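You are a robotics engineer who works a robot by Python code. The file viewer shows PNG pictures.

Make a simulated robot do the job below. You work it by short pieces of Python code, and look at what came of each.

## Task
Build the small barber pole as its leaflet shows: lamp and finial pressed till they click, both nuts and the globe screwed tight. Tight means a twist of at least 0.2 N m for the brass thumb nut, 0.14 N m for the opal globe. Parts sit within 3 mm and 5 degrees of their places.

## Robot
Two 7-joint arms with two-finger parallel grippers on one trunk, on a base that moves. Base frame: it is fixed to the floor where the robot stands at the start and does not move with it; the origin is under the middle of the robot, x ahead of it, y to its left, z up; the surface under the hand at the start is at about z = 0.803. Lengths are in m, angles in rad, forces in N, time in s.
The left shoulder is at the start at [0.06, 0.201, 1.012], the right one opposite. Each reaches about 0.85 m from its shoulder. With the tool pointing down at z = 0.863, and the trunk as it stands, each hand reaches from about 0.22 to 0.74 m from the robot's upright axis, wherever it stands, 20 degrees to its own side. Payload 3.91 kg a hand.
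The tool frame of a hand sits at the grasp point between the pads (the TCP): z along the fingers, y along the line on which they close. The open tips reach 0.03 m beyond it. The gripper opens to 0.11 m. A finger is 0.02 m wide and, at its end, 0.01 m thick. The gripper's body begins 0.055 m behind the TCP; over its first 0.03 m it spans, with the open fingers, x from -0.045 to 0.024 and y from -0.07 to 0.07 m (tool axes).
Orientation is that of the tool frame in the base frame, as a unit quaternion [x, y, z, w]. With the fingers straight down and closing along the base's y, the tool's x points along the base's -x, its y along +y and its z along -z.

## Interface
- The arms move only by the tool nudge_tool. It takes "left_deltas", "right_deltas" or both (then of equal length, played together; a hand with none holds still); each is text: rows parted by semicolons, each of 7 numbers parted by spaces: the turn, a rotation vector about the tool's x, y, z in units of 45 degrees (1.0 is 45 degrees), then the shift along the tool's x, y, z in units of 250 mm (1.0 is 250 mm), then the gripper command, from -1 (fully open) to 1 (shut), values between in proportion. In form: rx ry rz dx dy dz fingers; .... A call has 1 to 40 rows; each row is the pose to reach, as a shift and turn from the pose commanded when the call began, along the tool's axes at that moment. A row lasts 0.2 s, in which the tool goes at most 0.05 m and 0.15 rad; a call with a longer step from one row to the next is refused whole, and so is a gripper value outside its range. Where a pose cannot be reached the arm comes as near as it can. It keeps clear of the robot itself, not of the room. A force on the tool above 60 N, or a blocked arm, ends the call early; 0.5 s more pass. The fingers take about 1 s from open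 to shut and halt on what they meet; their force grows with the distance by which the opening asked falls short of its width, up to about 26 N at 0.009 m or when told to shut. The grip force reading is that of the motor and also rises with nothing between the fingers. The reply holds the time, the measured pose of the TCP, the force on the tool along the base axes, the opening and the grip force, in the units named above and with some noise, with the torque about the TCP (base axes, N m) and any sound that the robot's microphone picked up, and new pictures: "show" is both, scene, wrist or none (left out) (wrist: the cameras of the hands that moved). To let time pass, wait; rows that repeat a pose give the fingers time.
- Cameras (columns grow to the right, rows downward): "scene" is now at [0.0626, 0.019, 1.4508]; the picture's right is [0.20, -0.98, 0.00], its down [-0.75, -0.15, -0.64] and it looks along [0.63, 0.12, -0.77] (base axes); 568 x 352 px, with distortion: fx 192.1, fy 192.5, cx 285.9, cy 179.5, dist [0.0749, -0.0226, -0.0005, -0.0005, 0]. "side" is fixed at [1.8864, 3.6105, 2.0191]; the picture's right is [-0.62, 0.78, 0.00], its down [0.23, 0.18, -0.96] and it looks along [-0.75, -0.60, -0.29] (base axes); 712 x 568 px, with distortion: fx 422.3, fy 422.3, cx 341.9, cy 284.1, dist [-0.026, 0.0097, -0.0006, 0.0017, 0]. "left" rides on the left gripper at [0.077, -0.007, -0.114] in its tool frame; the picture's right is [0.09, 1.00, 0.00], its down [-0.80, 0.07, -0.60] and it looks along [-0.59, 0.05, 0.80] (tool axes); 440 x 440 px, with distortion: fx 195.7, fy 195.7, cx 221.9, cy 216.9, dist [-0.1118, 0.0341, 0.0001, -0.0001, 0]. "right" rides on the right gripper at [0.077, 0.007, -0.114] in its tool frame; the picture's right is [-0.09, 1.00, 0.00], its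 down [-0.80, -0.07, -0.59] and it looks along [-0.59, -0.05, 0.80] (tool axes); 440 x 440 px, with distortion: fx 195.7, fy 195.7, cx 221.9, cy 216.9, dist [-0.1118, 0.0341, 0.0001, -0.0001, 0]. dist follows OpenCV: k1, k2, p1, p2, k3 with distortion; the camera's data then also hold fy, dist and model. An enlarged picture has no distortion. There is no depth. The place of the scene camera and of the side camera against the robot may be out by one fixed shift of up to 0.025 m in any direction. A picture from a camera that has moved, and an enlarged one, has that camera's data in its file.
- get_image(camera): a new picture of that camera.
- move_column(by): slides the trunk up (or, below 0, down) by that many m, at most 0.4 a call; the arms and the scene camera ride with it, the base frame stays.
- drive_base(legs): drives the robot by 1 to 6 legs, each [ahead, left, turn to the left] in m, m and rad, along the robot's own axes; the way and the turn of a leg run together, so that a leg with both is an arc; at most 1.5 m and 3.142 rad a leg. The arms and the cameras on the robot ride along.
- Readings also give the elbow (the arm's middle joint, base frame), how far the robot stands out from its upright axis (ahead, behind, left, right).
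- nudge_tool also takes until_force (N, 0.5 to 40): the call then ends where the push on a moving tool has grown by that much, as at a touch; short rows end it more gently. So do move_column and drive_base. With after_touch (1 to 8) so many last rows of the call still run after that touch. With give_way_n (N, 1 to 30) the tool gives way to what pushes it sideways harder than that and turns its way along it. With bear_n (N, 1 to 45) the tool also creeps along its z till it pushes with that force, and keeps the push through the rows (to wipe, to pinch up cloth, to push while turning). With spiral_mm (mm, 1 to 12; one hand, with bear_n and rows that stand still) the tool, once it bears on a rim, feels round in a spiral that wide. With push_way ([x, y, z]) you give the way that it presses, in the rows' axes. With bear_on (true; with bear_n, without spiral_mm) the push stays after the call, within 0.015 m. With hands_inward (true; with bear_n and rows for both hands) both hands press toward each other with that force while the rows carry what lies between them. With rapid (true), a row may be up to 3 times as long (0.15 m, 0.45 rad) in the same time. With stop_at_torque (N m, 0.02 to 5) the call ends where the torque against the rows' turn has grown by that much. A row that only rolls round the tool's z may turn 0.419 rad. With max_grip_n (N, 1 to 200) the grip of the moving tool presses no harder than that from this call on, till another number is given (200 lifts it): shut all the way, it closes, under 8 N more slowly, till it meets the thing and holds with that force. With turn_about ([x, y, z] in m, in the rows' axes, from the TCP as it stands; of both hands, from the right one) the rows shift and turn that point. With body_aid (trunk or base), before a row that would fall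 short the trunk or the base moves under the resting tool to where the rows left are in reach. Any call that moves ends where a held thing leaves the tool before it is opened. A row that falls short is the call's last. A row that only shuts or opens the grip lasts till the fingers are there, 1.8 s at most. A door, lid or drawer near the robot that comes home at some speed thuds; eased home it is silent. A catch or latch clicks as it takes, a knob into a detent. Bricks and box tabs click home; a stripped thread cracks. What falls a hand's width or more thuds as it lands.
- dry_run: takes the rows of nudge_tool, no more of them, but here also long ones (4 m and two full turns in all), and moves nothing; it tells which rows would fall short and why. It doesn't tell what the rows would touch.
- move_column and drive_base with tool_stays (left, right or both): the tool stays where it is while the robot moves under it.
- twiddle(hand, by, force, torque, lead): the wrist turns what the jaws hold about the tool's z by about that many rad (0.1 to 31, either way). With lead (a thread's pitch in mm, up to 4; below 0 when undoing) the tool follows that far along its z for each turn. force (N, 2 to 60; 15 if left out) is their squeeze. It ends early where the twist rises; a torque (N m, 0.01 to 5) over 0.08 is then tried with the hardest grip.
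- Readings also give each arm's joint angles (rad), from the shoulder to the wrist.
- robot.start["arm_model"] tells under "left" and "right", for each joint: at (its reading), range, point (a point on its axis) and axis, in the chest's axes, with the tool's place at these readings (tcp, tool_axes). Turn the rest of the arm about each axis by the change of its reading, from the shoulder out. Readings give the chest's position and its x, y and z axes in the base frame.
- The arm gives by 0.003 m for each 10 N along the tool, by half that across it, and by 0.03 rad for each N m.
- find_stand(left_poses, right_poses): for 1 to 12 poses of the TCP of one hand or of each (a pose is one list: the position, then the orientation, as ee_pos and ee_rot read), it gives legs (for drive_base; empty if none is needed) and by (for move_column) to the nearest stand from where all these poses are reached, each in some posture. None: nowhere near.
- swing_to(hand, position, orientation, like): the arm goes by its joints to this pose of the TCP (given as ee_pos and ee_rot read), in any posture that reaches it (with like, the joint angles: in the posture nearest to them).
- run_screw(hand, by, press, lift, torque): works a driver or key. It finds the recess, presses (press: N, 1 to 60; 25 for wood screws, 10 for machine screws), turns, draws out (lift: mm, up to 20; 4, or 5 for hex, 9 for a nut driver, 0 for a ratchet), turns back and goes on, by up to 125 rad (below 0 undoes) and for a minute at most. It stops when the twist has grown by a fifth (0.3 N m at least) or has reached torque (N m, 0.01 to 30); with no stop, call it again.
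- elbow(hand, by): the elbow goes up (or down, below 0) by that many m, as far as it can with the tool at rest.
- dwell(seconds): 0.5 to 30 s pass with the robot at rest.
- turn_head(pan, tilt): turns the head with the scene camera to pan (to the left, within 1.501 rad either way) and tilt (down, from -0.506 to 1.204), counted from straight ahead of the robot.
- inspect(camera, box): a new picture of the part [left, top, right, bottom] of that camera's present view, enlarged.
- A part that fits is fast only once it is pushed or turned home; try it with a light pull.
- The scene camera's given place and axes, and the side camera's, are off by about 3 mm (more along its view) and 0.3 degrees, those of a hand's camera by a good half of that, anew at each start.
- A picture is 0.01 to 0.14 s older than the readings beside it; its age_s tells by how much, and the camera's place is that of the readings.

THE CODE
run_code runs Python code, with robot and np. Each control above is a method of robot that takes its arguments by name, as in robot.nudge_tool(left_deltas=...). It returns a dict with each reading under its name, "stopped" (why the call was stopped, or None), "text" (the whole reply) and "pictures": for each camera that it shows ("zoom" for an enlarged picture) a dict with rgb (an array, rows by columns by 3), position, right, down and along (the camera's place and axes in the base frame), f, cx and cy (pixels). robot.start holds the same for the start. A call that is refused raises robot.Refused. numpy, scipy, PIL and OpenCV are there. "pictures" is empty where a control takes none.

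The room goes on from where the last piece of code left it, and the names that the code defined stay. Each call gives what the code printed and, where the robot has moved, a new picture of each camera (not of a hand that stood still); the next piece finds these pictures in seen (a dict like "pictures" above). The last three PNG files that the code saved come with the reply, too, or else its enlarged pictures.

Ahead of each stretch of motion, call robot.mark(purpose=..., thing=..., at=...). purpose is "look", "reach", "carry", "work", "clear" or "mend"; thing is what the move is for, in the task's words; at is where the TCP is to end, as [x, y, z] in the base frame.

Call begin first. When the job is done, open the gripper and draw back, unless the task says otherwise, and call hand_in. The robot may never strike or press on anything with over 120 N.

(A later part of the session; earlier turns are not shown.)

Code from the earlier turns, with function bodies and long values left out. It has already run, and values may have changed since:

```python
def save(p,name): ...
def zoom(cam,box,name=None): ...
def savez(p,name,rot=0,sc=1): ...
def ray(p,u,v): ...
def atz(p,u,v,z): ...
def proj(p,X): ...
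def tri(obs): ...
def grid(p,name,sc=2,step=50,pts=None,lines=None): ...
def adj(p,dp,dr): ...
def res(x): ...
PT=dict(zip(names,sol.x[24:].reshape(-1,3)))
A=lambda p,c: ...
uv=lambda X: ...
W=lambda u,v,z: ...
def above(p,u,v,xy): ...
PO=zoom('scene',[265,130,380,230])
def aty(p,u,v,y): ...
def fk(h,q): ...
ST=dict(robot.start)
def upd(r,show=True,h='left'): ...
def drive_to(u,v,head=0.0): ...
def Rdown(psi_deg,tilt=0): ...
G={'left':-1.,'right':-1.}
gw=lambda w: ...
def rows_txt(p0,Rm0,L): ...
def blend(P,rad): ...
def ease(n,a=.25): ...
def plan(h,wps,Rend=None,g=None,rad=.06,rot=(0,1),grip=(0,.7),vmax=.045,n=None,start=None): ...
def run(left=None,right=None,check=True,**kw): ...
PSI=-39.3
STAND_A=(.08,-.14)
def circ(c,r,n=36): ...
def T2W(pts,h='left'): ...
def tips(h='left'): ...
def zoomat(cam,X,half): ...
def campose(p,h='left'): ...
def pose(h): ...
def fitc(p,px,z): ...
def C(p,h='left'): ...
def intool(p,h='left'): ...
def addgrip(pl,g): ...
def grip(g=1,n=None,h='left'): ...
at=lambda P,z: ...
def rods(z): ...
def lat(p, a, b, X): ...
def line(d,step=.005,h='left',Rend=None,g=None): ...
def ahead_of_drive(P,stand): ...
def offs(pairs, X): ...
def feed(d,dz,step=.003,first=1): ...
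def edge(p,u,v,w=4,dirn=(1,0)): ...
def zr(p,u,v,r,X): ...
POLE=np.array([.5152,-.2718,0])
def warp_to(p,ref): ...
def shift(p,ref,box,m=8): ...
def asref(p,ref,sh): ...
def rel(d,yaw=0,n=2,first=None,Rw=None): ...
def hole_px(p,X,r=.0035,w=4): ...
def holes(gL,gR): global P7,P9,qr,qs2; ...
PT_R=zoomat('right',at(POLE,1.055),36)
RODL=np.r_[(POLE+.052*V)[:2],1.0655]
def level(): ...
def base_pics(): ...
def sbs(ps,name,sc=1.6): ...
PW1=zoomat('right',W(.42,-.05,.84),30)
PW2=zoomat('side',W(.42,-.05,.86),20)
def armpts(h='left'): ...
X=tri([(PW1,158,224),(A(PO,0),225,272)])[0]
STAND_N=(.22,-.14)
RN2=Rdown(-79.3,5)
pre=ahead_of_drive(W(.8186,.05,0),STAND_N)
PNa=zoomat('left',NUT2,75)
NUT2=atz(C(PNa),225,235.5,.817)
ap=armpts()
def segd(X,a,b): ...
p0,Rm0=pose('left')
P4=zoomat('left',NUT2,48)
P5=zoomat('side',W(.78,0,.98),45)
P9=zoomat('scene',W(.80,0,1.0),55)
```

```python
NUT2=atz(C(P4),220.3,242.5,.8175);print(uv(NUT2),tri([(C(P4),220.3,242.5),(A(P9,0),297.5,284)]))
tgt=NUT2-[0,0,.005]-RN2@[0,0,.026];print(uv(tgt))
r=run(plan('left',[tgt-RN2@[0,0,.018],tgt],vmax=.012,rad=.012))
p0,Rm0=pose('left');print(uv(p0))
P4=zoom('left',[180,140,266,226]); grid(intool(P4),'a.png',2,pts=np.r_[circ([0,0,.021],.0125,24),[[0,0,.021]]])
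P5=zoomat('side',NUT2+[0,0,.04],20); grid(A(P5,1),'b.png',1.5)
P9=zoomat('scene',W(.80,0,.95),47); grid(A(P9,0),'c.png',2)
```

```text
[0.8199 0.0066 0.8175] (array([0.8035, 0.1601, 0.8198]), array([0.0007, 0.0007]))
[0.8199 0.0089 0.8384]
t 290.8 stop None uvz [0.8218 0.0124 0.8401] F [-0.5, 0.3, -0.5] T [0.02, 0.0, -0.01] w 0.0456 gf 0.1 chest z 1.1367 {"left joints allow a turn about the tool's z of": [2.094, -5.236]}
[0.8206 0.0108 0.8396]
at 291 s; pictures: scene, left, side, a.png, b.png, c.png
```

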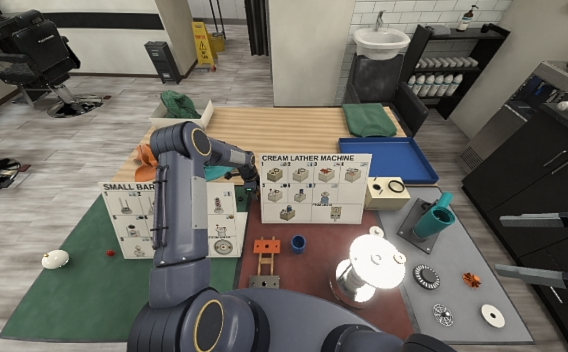

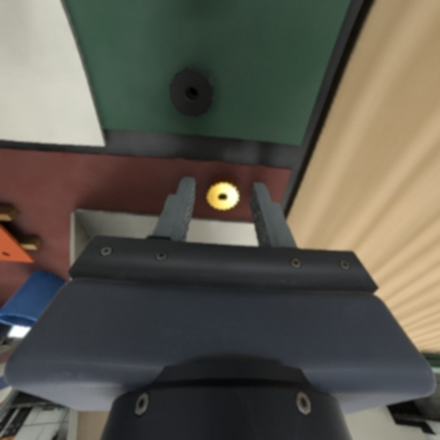

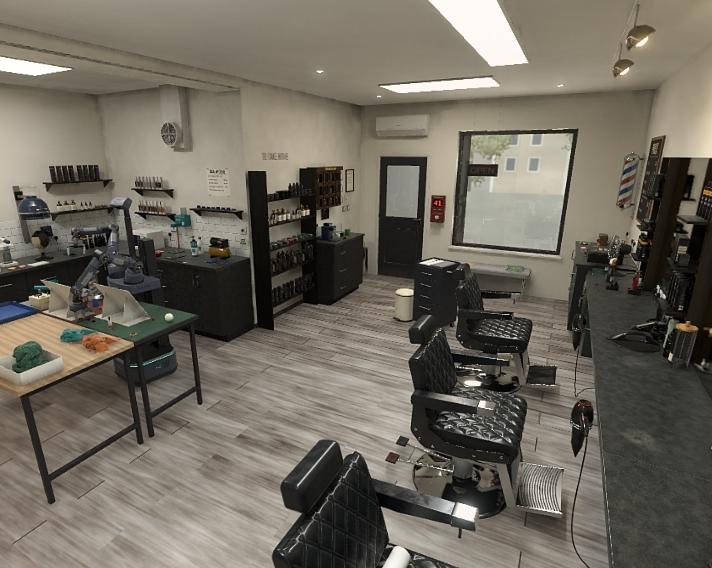

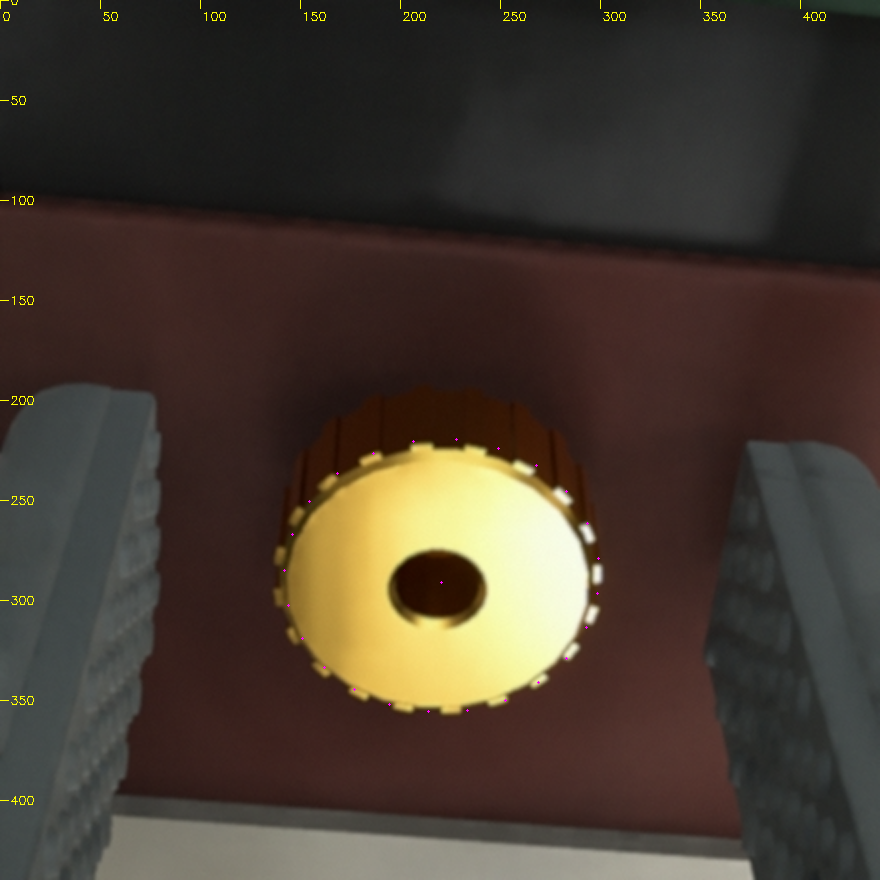

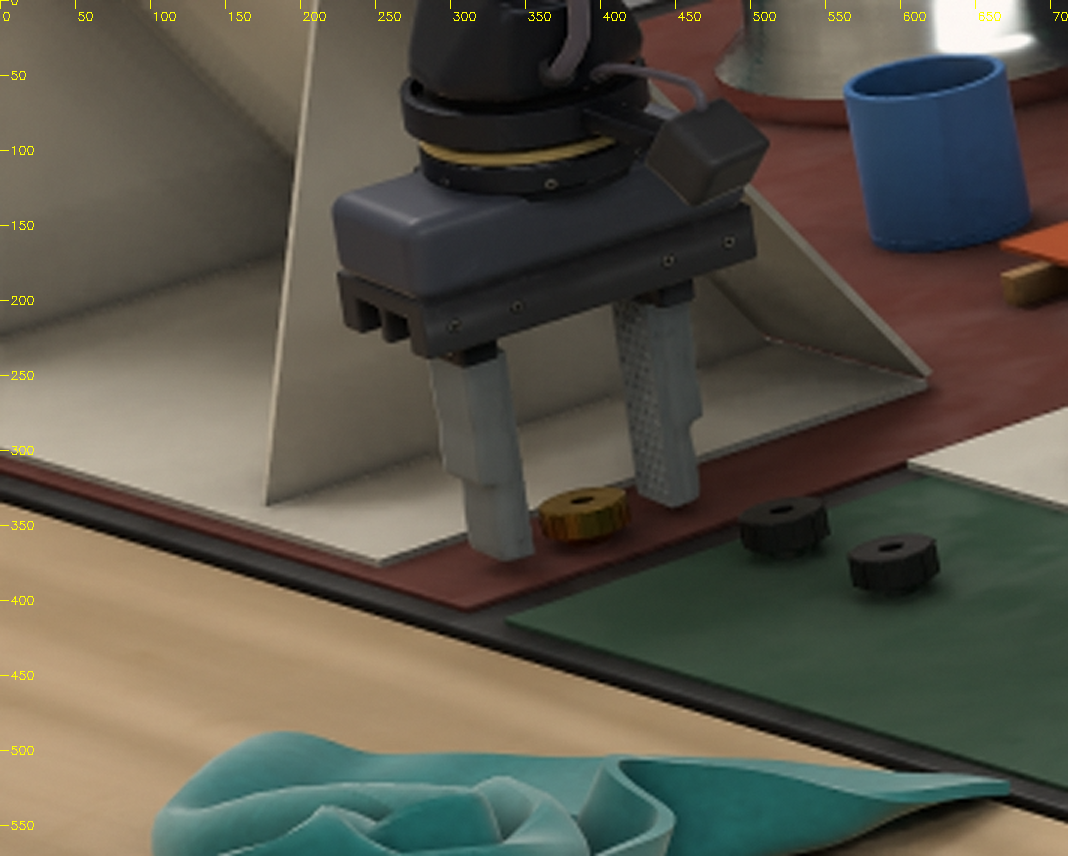

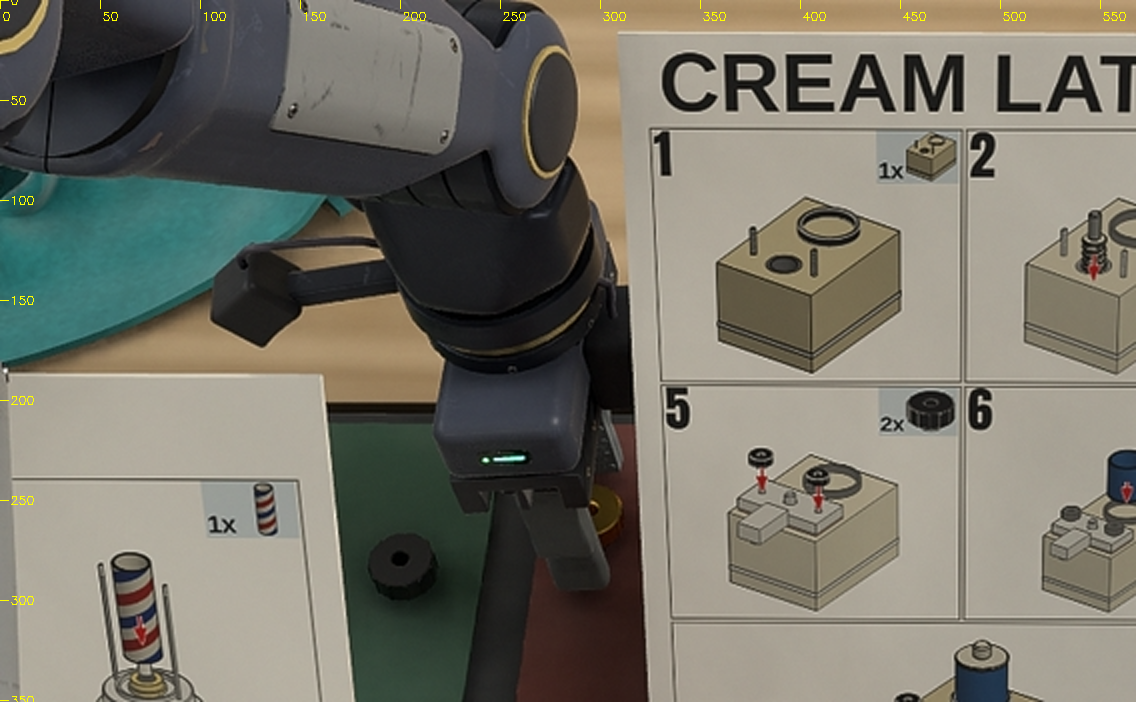

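```python
grip(1,20)
assert .021<ST['left_gripper_width']<.028
robot.mark(purpose='carry',thing='second brass thumb nut',at=at(RODL,1.09))
RN3=Rdown(PSI,5);TL=RODL-RN3@[0,0,.026]
p0,Rm0=pose('left');pre=ahead_of_drive(TL,STAND_A)
r=run(plan('left',[W(.82,.016,.86),W(.82,.043,.91),W(.815,.045,1.155),at(pre,1.135)],RN3,rad=[.02,.03,.045],rot=(.42,.95),vmax=.038))
drive_to(*STAND_A)
r=run(plan('left',[at(TL,1.106)],RN3,vmax=.014))
print(pose('left'),TL)
P6=zoom('left',[180,140,266,226]); grid(intool(P6),'a.png',2)
P7=zoomat('right',at(RODL,1.07),22); grid(P7,'b.png',2)
P9=zoomat('scene',at(RODL,1.07),24); grid(P9,'c.png',2)
```

```text
t 292.3 stop None uvz [0.8219 0.0128 0.8405] F [-1.0, 0.4, 1.8] T [0.05, -0.01, 0.05] w 0.0228 gf 17.8 chest z 1.1367 {'left_mean force': [-0.14, 0.03, 0.15], 'right_mean force': [-0.02, -0.02, 0.03], "left joints allow a turn about the tool's z of": [2.094, -5.236]}
t 298.6 stop None uvz [ 0.5954 -0.3049  1.1338] F [0.0, -0.8, -0.9] T [0.01, 0.0, -0.01] w 0.0227 gf 16.4 chest z 1.1364 {"left joints allow a turn about the tool's z of": [3.665, -3.665]}
t 300.2 stop None uvz [ 0.4562 -0.3033  1.1343] F [0.0, -0.4, -0.7] T [0.03, -0.03, 0.0] w 0.0227 gf 16.4 chest z 1.1362 {}
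base [0.1057, -0.1189, -0.003] chest uv [ 0.0812 -0.1386  1.1362] [1.0, -0.0077, -0.0006]
t 301.5 stop None uvz [ 0.4528 -0.3108  1.1057] F [0.1, 0.1, -1.0] T [-0.04, -0.01, 0.01] w 0.0227 gf 16.6 chest z 1.1362 {"left joints allow a turn about the tool's z of": [3.665, -3.665]}
(array([ 0.5035, -0.2214,  1.1053]), array([[-0.7686,  0.6363,  0.0671],
       [ 0.6338,  0.7715, -0.0556],
       [-0.0871, -0.0002, -0.9962]])) [ 0.5038 -0.2193  1.0914]
at 301 s; pictures: scene, right, left, side, a.png, b.png, c.png
```

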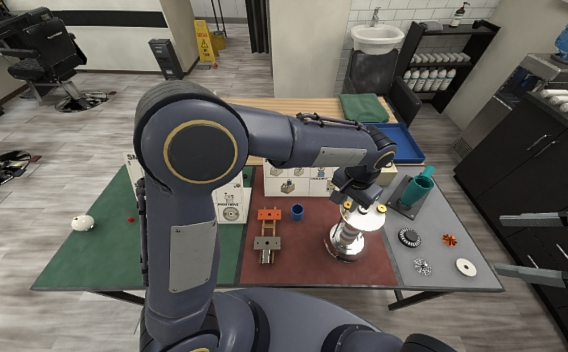

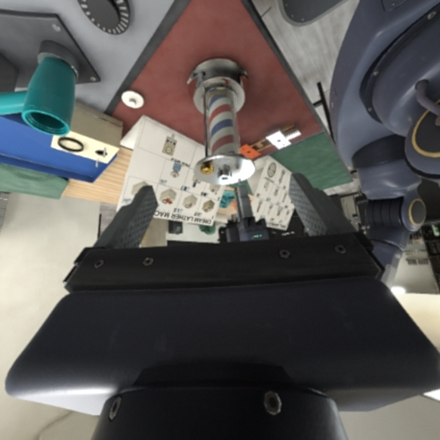

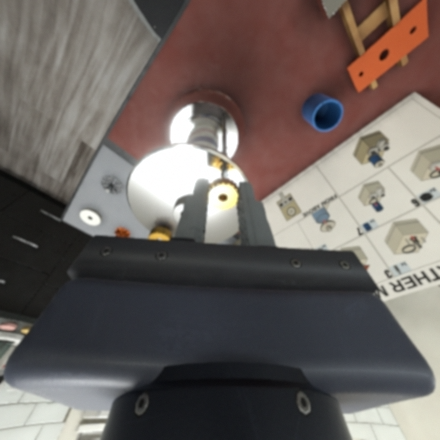

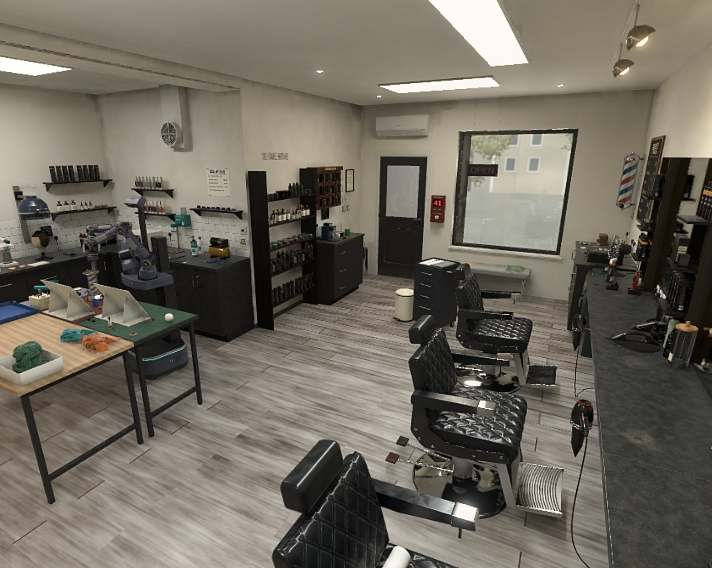

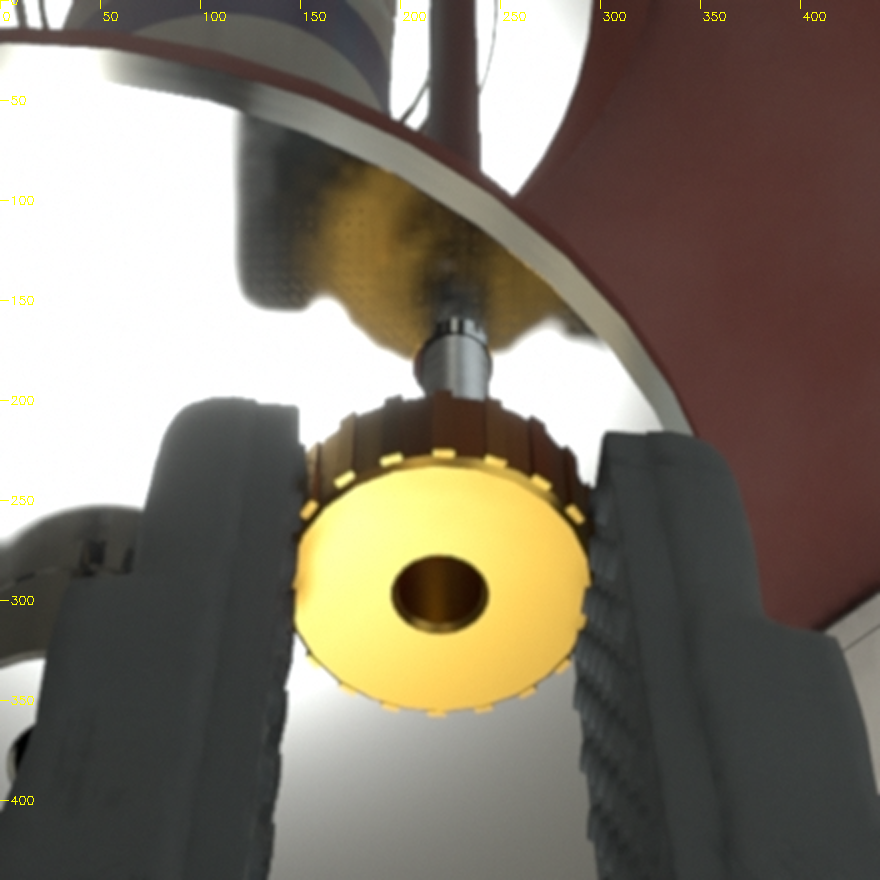

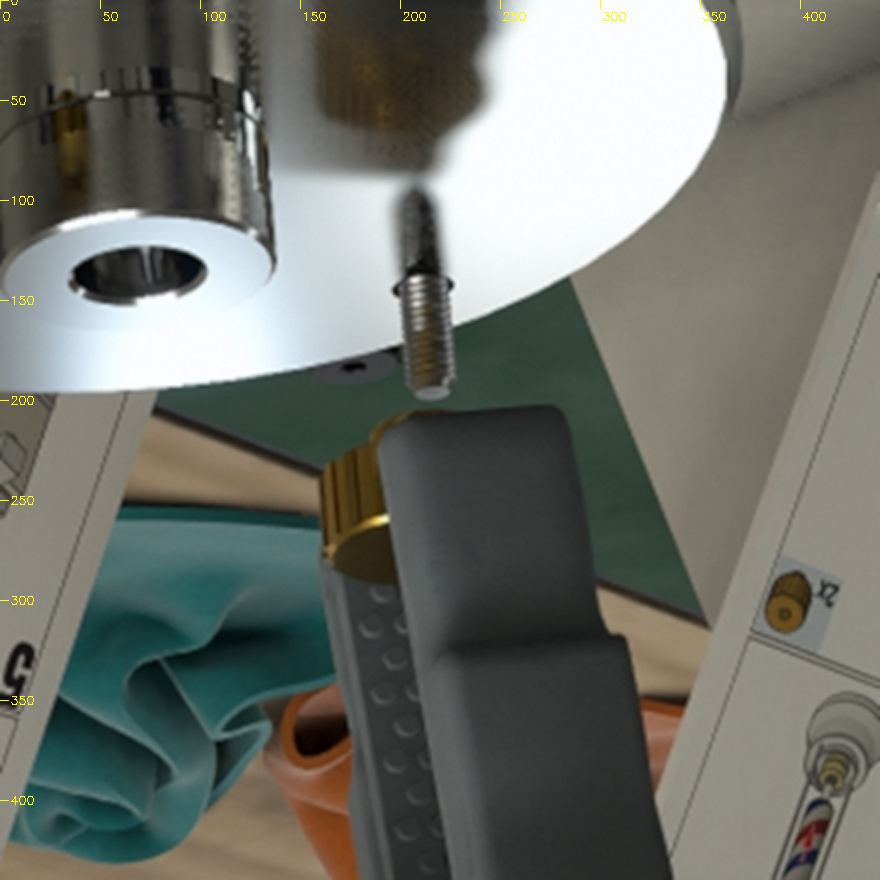

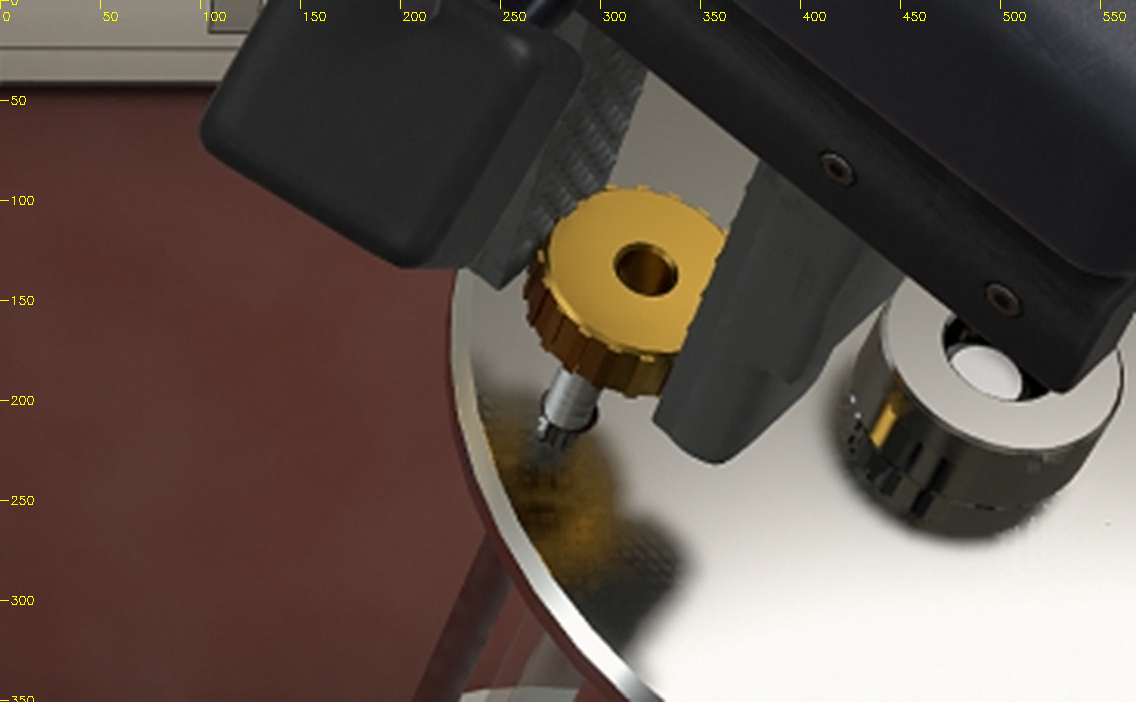

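```python
t=lat(P7,(201.3,170),(226.5,170),RODL);e=edge(P7,159.5,250,3);h=lat(P7,e,e,RODL);print(t,h,e)
ts=lat(A(P9,0),edge(P9,276,195,3),edge(P9,298,199,3),RODL);hs=lat(A(P9,0),(323,134.5),(323,134.5),RODL);print(ts,hs)
tl=lat(C(P6),(228.5,185),(228.5,185),RODL);hl=lat(C(P6),(220,296.5),(220,296.5),RODL);print(tl,hl)
dd=[t[0]-(h[0]+.0129),ts[0]-hs[0],tl[0]-hl[0]];print(dd)
d=np.r_[np.linalg.lstsq(np.array([t[2],ts[2],tl[2]]),dd,rcond=None)[0],-.004];print(d)
P7a,P9a=P7,P9
r=run(rel(d,0,2,1))
P6=zoom('left',[180,140,266,226]); grid(intool(P6),'a.png',2)
P7=zoomat('right',at(RODL,1.07),22); grid(P7,'b.png',2)
P9=zoomat('scene',at(RODL,1.07),24); grid(P9,'c.png',2)
```

```text
(np.float64(-0.00011), np.float64(0.00294), array([-0.9114,  0.4114])) (np.float64(-0.01426), np.float64(0.0), array([-0.9114,  0.4114])) (np.float64(159.6), np.float64(250.0))
(np.float64(0.00029), np.float64(0.0028), array([0.3338, 0.9427])) (np.float64(-0.00146), np.float64(0.0), array([0.3338, 0.9427]))
(np.float64(-0.00056), np.float64(0.0), array([0.5491, 0.8358])) (np.float64(-0.002), np.float64(0.0), array([0.5491, 0.8358]))
[np.float64(0.00125), np.float64(0.0017499999999999998), np.float64(0.00144)]
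[-0.0005  0.002  -0.004 ]
t 302.2 stop None uvz [ 0.4546 -0.3077  1.1015] F [-0.3, -0.8, -1.1] T [-0.01, 0.01, -0.02] w 0.0227 gf 16.6 chest z 1.1362 {"left joints allow a turn about the tool's z of": [3.665, -3.665]}
at 302 s; pictures: scene, left, side, a.png, b.png, c.png
```

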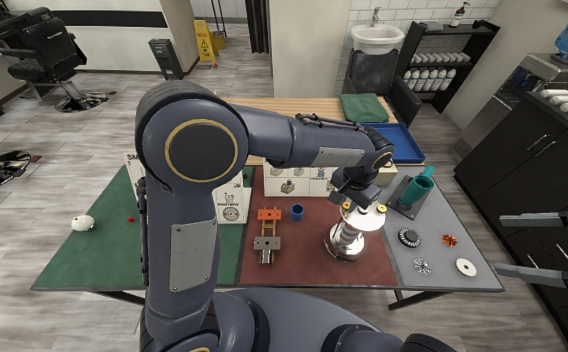

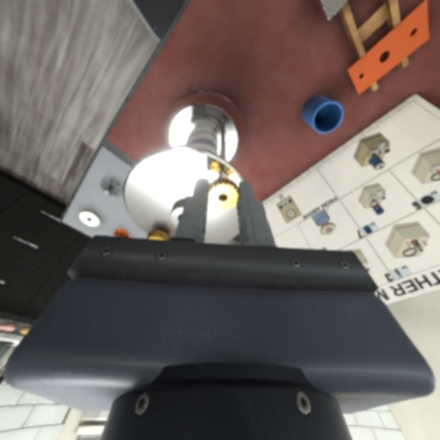

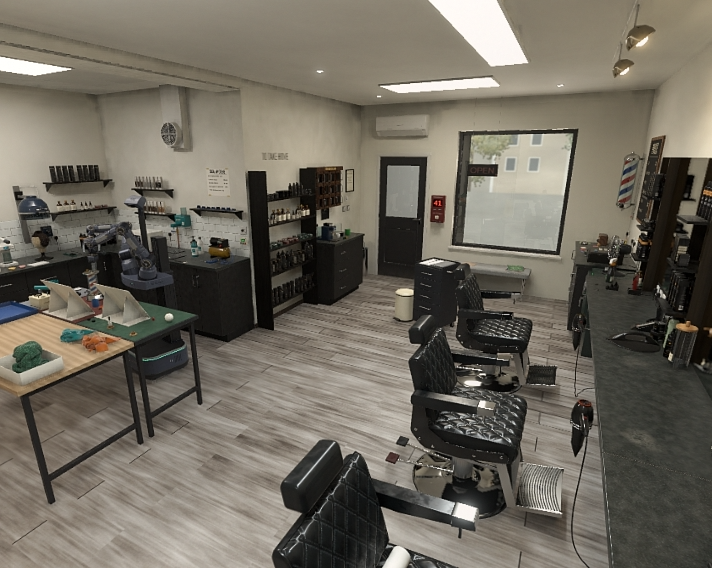

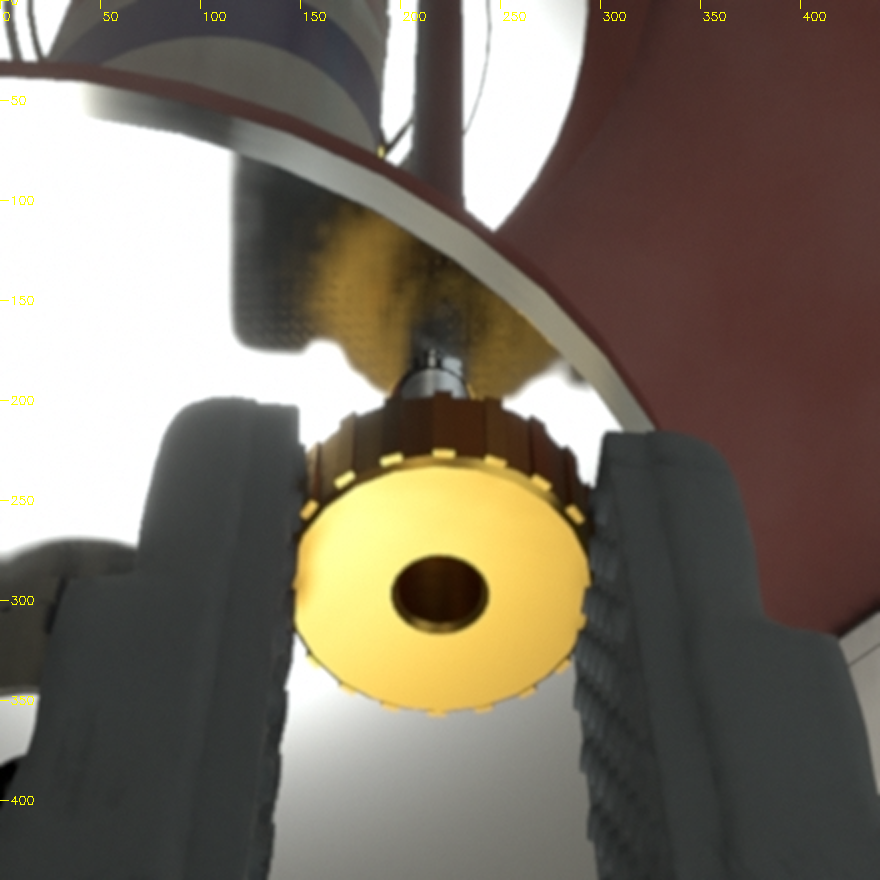

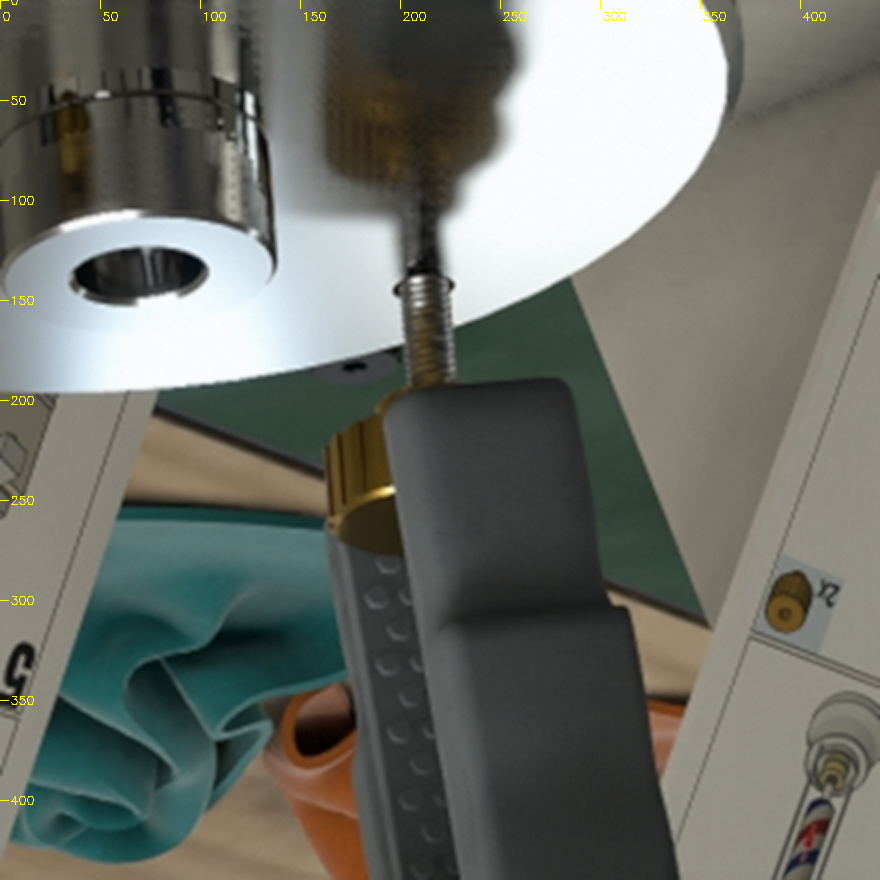

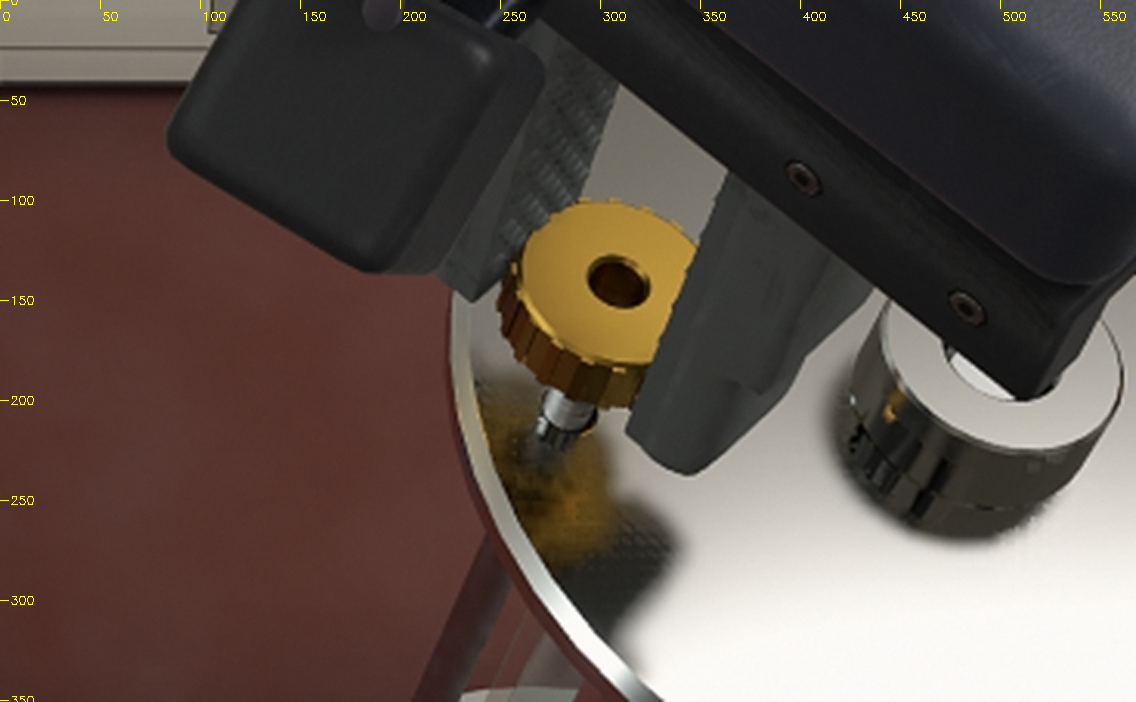

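```python
print(pose('left')); print(G); print({k:v for k,v in ST.items() if k not in('pictures','text')})
```

```text
(array([ 0.5038, -0.2197,  1.1005]), array([[-0.7683,  0.6368,  0.0653],
       [ 0.6342,  0.7711, -0.0567],
       [-0.0865, -0.0022, -0.9962]]))
{'left': np.float64(1.0), 'right': np.float64(-1.0)}
{'stopped': None, 't': 302.2, 'left_ee_pos': [0.5037, -0.2183, 1.1015], 'left_ee_rot': [0.337, 0.94, -0.015, 0.039], 'left_force': [-0.3, -0.8, -1.1], 'left_ft_torque': [-0.01, 0.01, -0.02], 'left_gripper_width': 0.0227, 'left_finger_force': 16.6, 'left_joint angles': [-0.791, 0.698, -0.007, 1.559, -0.284, 1.066, 0.251], 'left_elbow': [0.3172, 0.0258, 1.4342], 'right_ee_pos': [0.3979, -0.4954, 1.2035], 'right_ee_rot': [-0.487, 0.803, 0.178, 0.292], 'right_force': [-0.5, 0.1, 1.1], 'right_ft_torque': [0.03, 0.01, -0.03], 'right_gripper_width': 0.1099, 'right_finger_force': 0.1, 'right_joint angles': [-0.81, -0.602, -1.018, 1.803, -0.175, 1.422, -1.337], 'right_elbow': [0.0325, -0.5495, 1.351], 'trunk travel left (down, up)': [-0.58, 0.01], 'robot x, y, heading': [0.1058, -0.1188, -0.003], 'stands out': [0.449, 0.287, 0.297, 0.551], 'chest position': [0.1059, -0.1212, 1.1362], 'chest axes': [[1.0, -0.0076, -0.001], [0.0076, 1.0, 0.0014], [0.001, -0.0014, 1.0]], 'head pan, tilt': [0.197, 0.874], 'arm_model': {'left': {'at': [0.07522, -0.12723, 0.05463, 1.85459, -0.34732, 1.41599, 0.03334], 'range': [[-2.25147, 2.25147], [-1.46608, 2.05949], [-2.56563, 2.56563], [0.03491, 2.6529], [-2.86234, 2.86234], [-2.00713, 2.00713], [-3.00197, 3.00197]], 'point': [[0.0592, 0.1457, -0.1508], [0.059, 0.2008, 0.0004], [0.0461, 0.2343, 0.0952], [0.0159, 0.3125, 0.3165], [0.1145, 0.3093, 0.3012], [0.3241, 0.3023, 0.2687], [0.3241, 0.3023, 0.1987]], 'axis': [[-0.0009, 0.3423, 0.9396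], [-0.0748, 0.9369, -0.3414], [0.1275, -0.3306, -0.9351], [-0.0207, 0.9417, -0.3358], [-0.9877, 0.0329, 0.1531], [0.0334, 0.9994, 0.0007], [-0.001, -0.0006, 1.0]], 'slides': [False, False, False, False, False, False, False], 'tcp': [0.3243, 0.3024, 0.0637], 'tool_axes': [[-1.0, 0.0, -0.001], [0.0, 1.0, 0.0006], [0.001, 0.0006, -1.0]]}, 'right': {'at': [-0.73758, 0.2878, 0.14783, 1.71601, -0.26337, 1.42279, 0.96115], 'range': [[-2.25147, 2.25147], [-1.46608, 2.05949], [-2.56563, 2.56563], [0.03491, 2.6529], [-2.86234, 2.86234], [-2.00713, 2.00713], [-3.00197, 3.00197]], 'point': [[0.0592, -0.1467, -0.151], [0.059, -0.202, 0.0002], [0.0802, -0.2172, 0.0981], [0.1297, -0.2527, 0.3268], [0.1862, -0.1717, 0.3122], [0.3064, 0.0003, 0.2811], [0.3064, 0.0004, 0.2111]], 'axis': [[0.0009, 0.3435, -0.9392], [-0.6728, 0.695, 0.2535], [0.2092, -0.15, 0.9663], [-0.77, 0.5839, 0.2573], [0.5662, 0.8111, -0.1464], [-0.82, 0.5724, -0.0002], [0.0008, 0.0007, -1.0]], 'slides': [False, False, False, False, False, False, False], 'tcp': [0.3065, 0.0005, 0.0761], 'tool_axes': [[-1.0, -0.0002, -0.0008], [-0.0002, 1.0, 0.0007], [0.0008, 0.0007, -1.0]]}}, "left joints allow a turn about the tool's z of": [3.665, -3.665], "right joints allow a turn about the tool's z of": [4.887, -2.443], 'left_mean force': [-0.14, 0.03, 0.15], 'right_mean force': [-0.02, -0.02, 0.03], 'stopped in row 12 (left hand)': "the force on the tool changed by as much as was asked; the commanded pose now lies on the row's line, as far along as the tool got", 'heard': 'snap', 'stopped in row 14 (left hand)': "the force on the tool changed by as much as was asked; the commanded pose now lies on the row's line, as far along as the tool got", 'stopped in row 2 (left hand)': "the force on the tool changed by as much as was asked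; the commanded pose now lies on the row's line, as far along as the tool got", 'stopped in row 9 (left hand)': "the force on the tool changed by as much as was asked; the commanded pose now lies on the row's line, as far along as the tool got", 'stopped in row 4 (left hand)': "the force on the tool changed by as much as was asked; the commanded pose now lies on the row's line, as far along as the tool got", 'stopped in row 10 (left hand)': "the force on the tool changed by as much as was asked; the commanded pose now lies on the row's line, as far along as the tool got", 'stopped in row 13 (left hand)': "the force on the tool changed by as much as was asked; the commanded pose now lies on the row's line, as far along as the tool got", 'stopped in row 11 (left hand)': "the force on the tool changed by as much as was asked; the commanded pose now lies on the row's line, as far along as the tool got", 'stopped in row 7 (left hand)': "the force on the tool changed by as much as was asked; the commanded pose now lies on the row's line, as far along as the tool got", 'fingers rolled': -5.201, 'strokes': 3}
at 302 s; pictures: none, as the robot has not moved
```

```python
Q1=zoomat('left',at(RODL,1.068),36);Q2=zoomat('right',at(RODL,1.068),30);Q3=zoomat('scene',at(RODL,1.068),24)
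sbs([Q1,Q2,Q3],'a.png')
```

```text
Traceback (most recent call last):
  File "code80", line 2, in <module>
    sbs([Q1,Q2,Q3],'a.png')
    ~~~^^^^^^^^^^^^^^^^^^^^
  File "code70", line 4, in sbs
    Image.fromarray(np.hstack([cv2.resize(np.asarray(p['rgb']).astype(np.uint8),None,fx=sc,fy=sc,interpolation=cv2.INTER_CUBIC) for p in ps])).save(name)
                    ~~~~~~~~~^^^^^^^^^^^^^^^^^^^^^^^^^^^^^^^^^^^^^^^^^^^^^^^^^^^^^^^^^^^^^^^^^^^^^^^^^^^^^^^^^^^^^^^^^^^^^^^^^^^^^^^^^^^^^^^^
ValueError: all the input array dimensions except for the concatenation axis must match exactly, but along dimension 0, the array at index 0 has size 704 and the array at index 2 has size 562
at 302 s; pictures: 711_zoom.png, 713_zoom.png, 715_zoom.png
```

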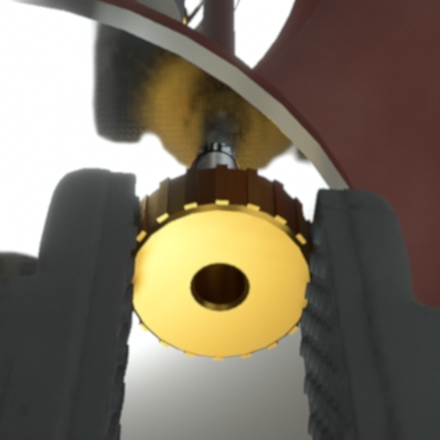

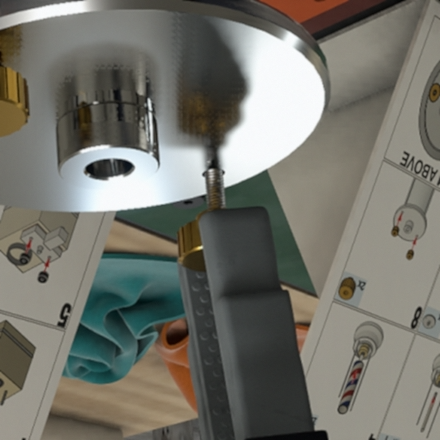

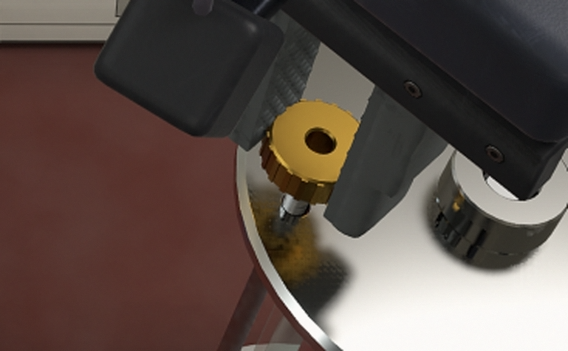

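```python
X=at(RODL,1.068)
print(offs([(C(Q1),(198,160),(236,160),(191,286),(249,286)),(A(Q3,0),(281,203),(308,209),(305,139),(336,143))],X))
t=lat(Q2,(206,195),(224,195),X);h=lat(Q2,(178,235),(178,235),X);print(t,h)
print(pose('left')[1])
```

```text
target (np.float64(-0.0011), np.float64(0.0029)) held (np.float64(-0.00046), np.float64(0.00382)) n [0.5661 0.8244]
  target (np.float64(0.00021), np.float64(0.00335)) held (np.float64(0.00089), np.float64(0.00355)) n [0.3338 0.9426]
[-0.0002 -0.0007  0.    ]
(np.float64(-0.00015), np.float64(0.00288), array([-0.9116,  0.4111])) (np.float64(-0.01299), np.float64(0.0), array([-0.9116,  0.4111]))
[[-0.7683  0.6368  0.0653]
 [ 0.6342  0.7711 -0.0567]
 [-0.0865 -0.0022 -0.9962]]
at 302 s; pictures: none, as the robot has not moved
```

```python
robot.mark(purpose='carry',thing='second brass thumb nut',at=[float(RODL[0]),float(RODL[1]),1.091])
run(rel([-0.0003,-0.0007,-0.013],0,11,1),until_force=3.5)
Q1=zoomat('left',at(RODL,1.066),36);Q2=zoomat('right',at(RODL,1.066),30);Q3=zoomat('scene',at(RODL,1.066),24)
print(pose('left')[0])
```

```text
t 304.7 stop stopped in row 10 (left hand): the force on the tool changed by as much as was asked; the commanded pose now lies on the row's line, as far along as the tool got uvz [ 0.4546 -0.3089  1.0908] F [-2.4, -1.1, -1.1] T [-0.02, 0.01, -0.03] w 0.0227 gf 16.5 chest z 1.1361 {"left joints allow a turn about the tool's z of": [3.665, -3.665], 'stopped in row 10 (left hand)': "the force on the tool changed by as much as was asked; the commanded pose now lies on the row's line, as far along as the tool got"}
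[ 0.5026 -0.2192  1.0905]
at 305 s; pictures: scene, left, side, 722_zoom.png, 724_zoom.png, 726_zoom.png
```

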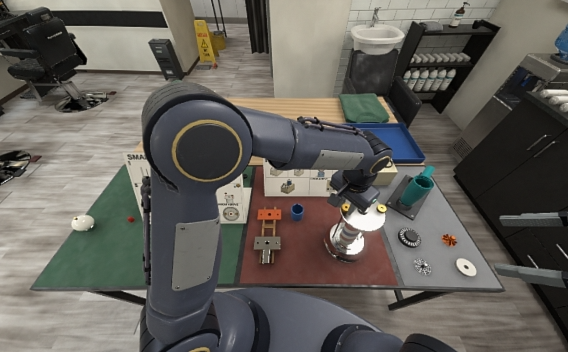

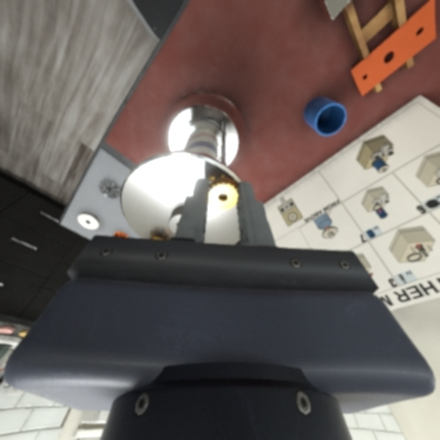

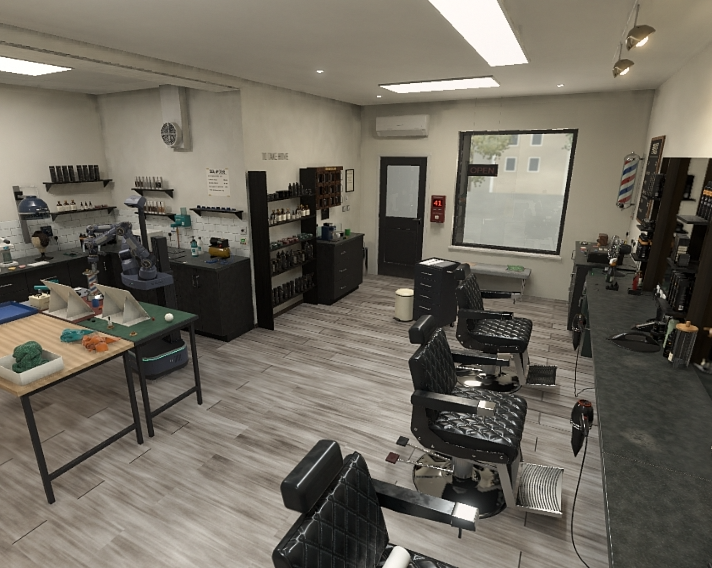

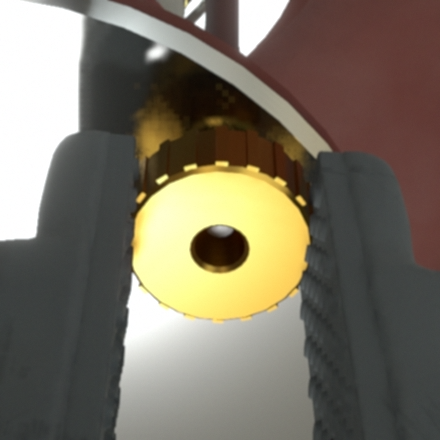

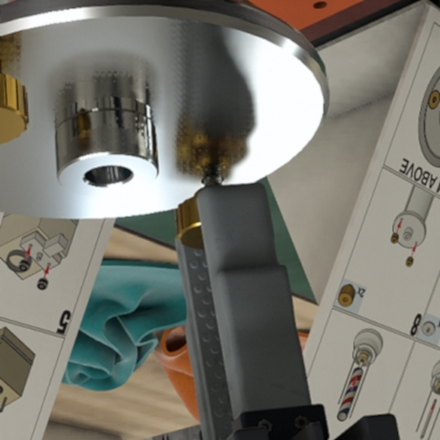

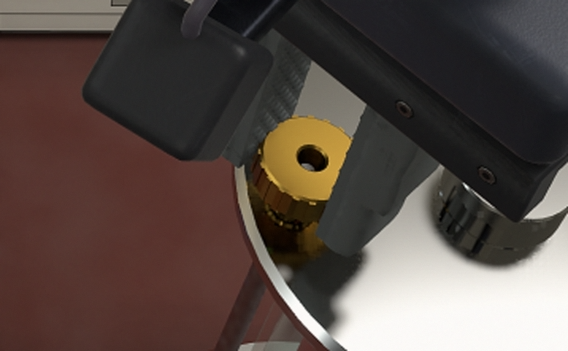

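```python
p0,Rm0=pose('left');NC=(p0+np.array(ST['left_ee_pos']))/2+Rm0[:,2]*0.026;print(NC)
tgt=np.array([NC[0]-0.0003,NC[1]-0.0001,1.090])
robot.mark(purpose='work',thing='second brass thumb nut',at=[float(x) for x in tgt])
g=gw(0.031)
run((p0,Rm0,[(p0,Rm0,g),(tgt,Rdown(PSI),g)]))
Q1=zoomat('left',at(RODL,1.066),36);Q2=zoomat('right',at(RODL,1.066),30);Q3=zoomat('scene',at(RODL,1.066),24)
print(pose('left'))
```

```text
[ 0.5049 -0.2208  1.0647]
t 306.0 stop None uvz [ 0.4562 -0.3094  1.0904] F [0.3, 0.5, 0.7] T [0.04, -0.02, 0.02] w 0.0307 gf 0.1 chest z 1.1364 {"left joints allow a turn about the tool's z of": [3.665, -3.665]}
(array([ 0.5051, -0.22  ,  1.0905]), array([[-0.7752,  0.6317,  0.0045],
       [ 0.6317,  0.7752,  0.0026],
       [-0.0018,  0.0049, -1.    ]]))
at 306 s; pictures: scene, left, side, 734_zoom.png, 736_zoom.png, 738_zoom.png
```

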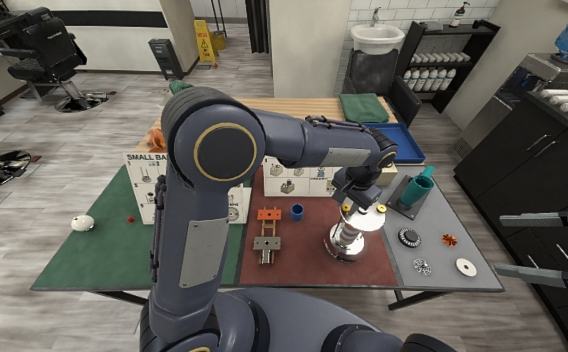

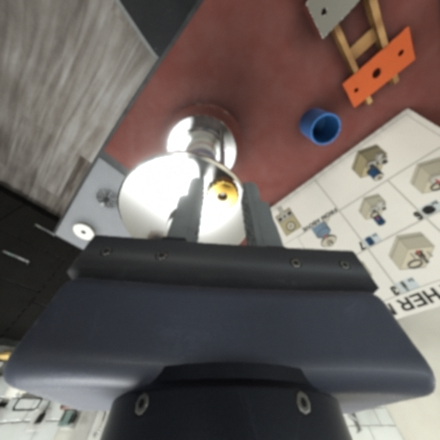

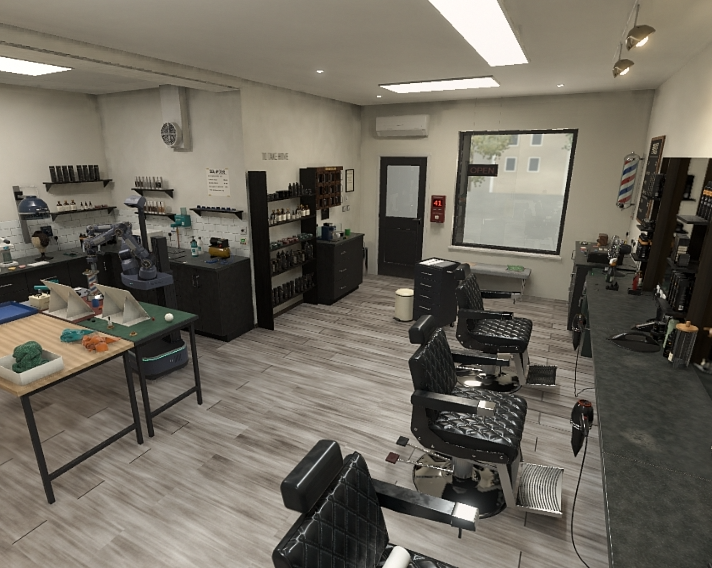

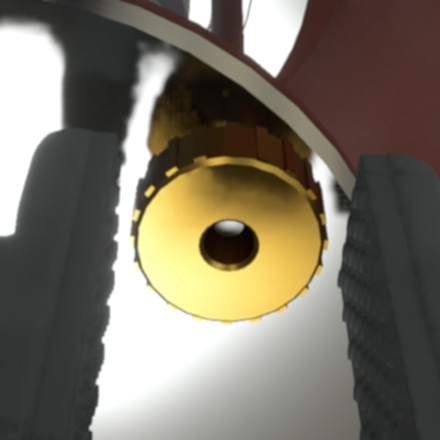

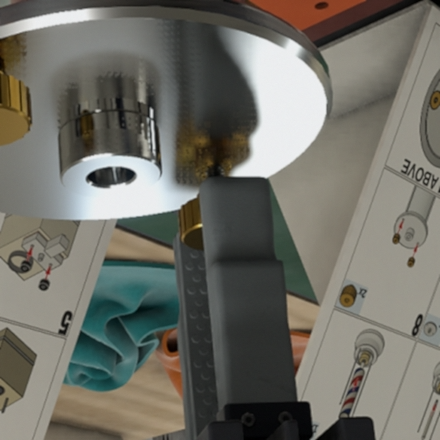

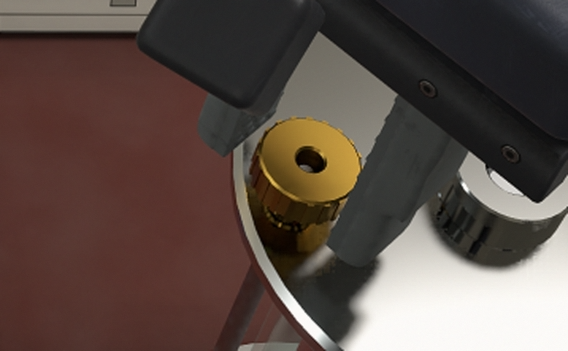

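```python
robot.mark(purpose='work',thing='second brass thumb nut',at=[0.505,-0.2205,1.086])
r=upd(robot.twiddle(hand='left',by=29,force=15,torque=0.28,lead=1));print(r['text'][:900])
G['left']=gw(ST['left_gripper_width'])
Q1=zoomat('left',at(RODL,1.063),36);Q2=zoomat('right',at(POLE,1.055),36);Q3=zoomat('scene',at(POLE,1.06),36)
sbs([PT_R,Q2],'a.png');savez(Q1,'b.png');savez(Q3,'c.png')
```

```text
t 364.2 stop None uvz [ 0.4575 -0.3113  1.0862] F [-0.7, 1.0, -0.6] T [0.02, 0.01, 0.02] w 0.0357 gf 0.1 chest z 1.1364 {'left_mean force': [0.36, -0.73, -0.74], 'right_mean force': [0.05, 0.01, -0.3], 'fingers rolled': 25.307, 'strokes': 9}
t: 364.2
left_ee_pos: [0.5072, -0.2213, 1.0862]
left_ee_rot: [0.906, -0.423, 0.001, 0.0]
left_force: [-0.7, 1.0, -0.6]
left_mean force: [0.36, -0.73, -0.74]
left_ft_torque: [0.02, 0.01, 0.02]
left_gripper_width: 0.0357
left_finger_force: 0.1
left_joint angles: [-0.335, 0.89, 0.71, 1.496, -0.771, 1.328, -2.74]
left_elbow: [0.4152, 0.0734, 1.3669]
right_ee_pos: [0.3979, -0.4953, 1.2035]
right_ee_rot: [-0.487, 0.803, 0.178, 0.292]
right_force: [0.0, 0.8, 0.1]
right_mean force: [0.05, 0.01, -0.3]
right_ft_torque: [0.01, 0.04, -0.01]
right_gripper_width: 0.1099
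right_finger_force: 0.1
right_joint angles: [-0.81, -0.602, -1.018, 1.803, -0.175, 1.422, -1.337]
right_elbow: [0.0325, -0.5495, 1.351]
trunk travel left (down, up): [-0.58, 0.01]
robot x, y, heading: [0.1058, -0.1188, -0.003]
stands out: [0.482, 0.287, 0.29, 0.551]
chest position: [0.1069, -0.1221, 1.1364]
chest axes: [[1.0, -0.0076,
at 364 s; pictures: scene, left, side, a.png, b.png, c.png
```

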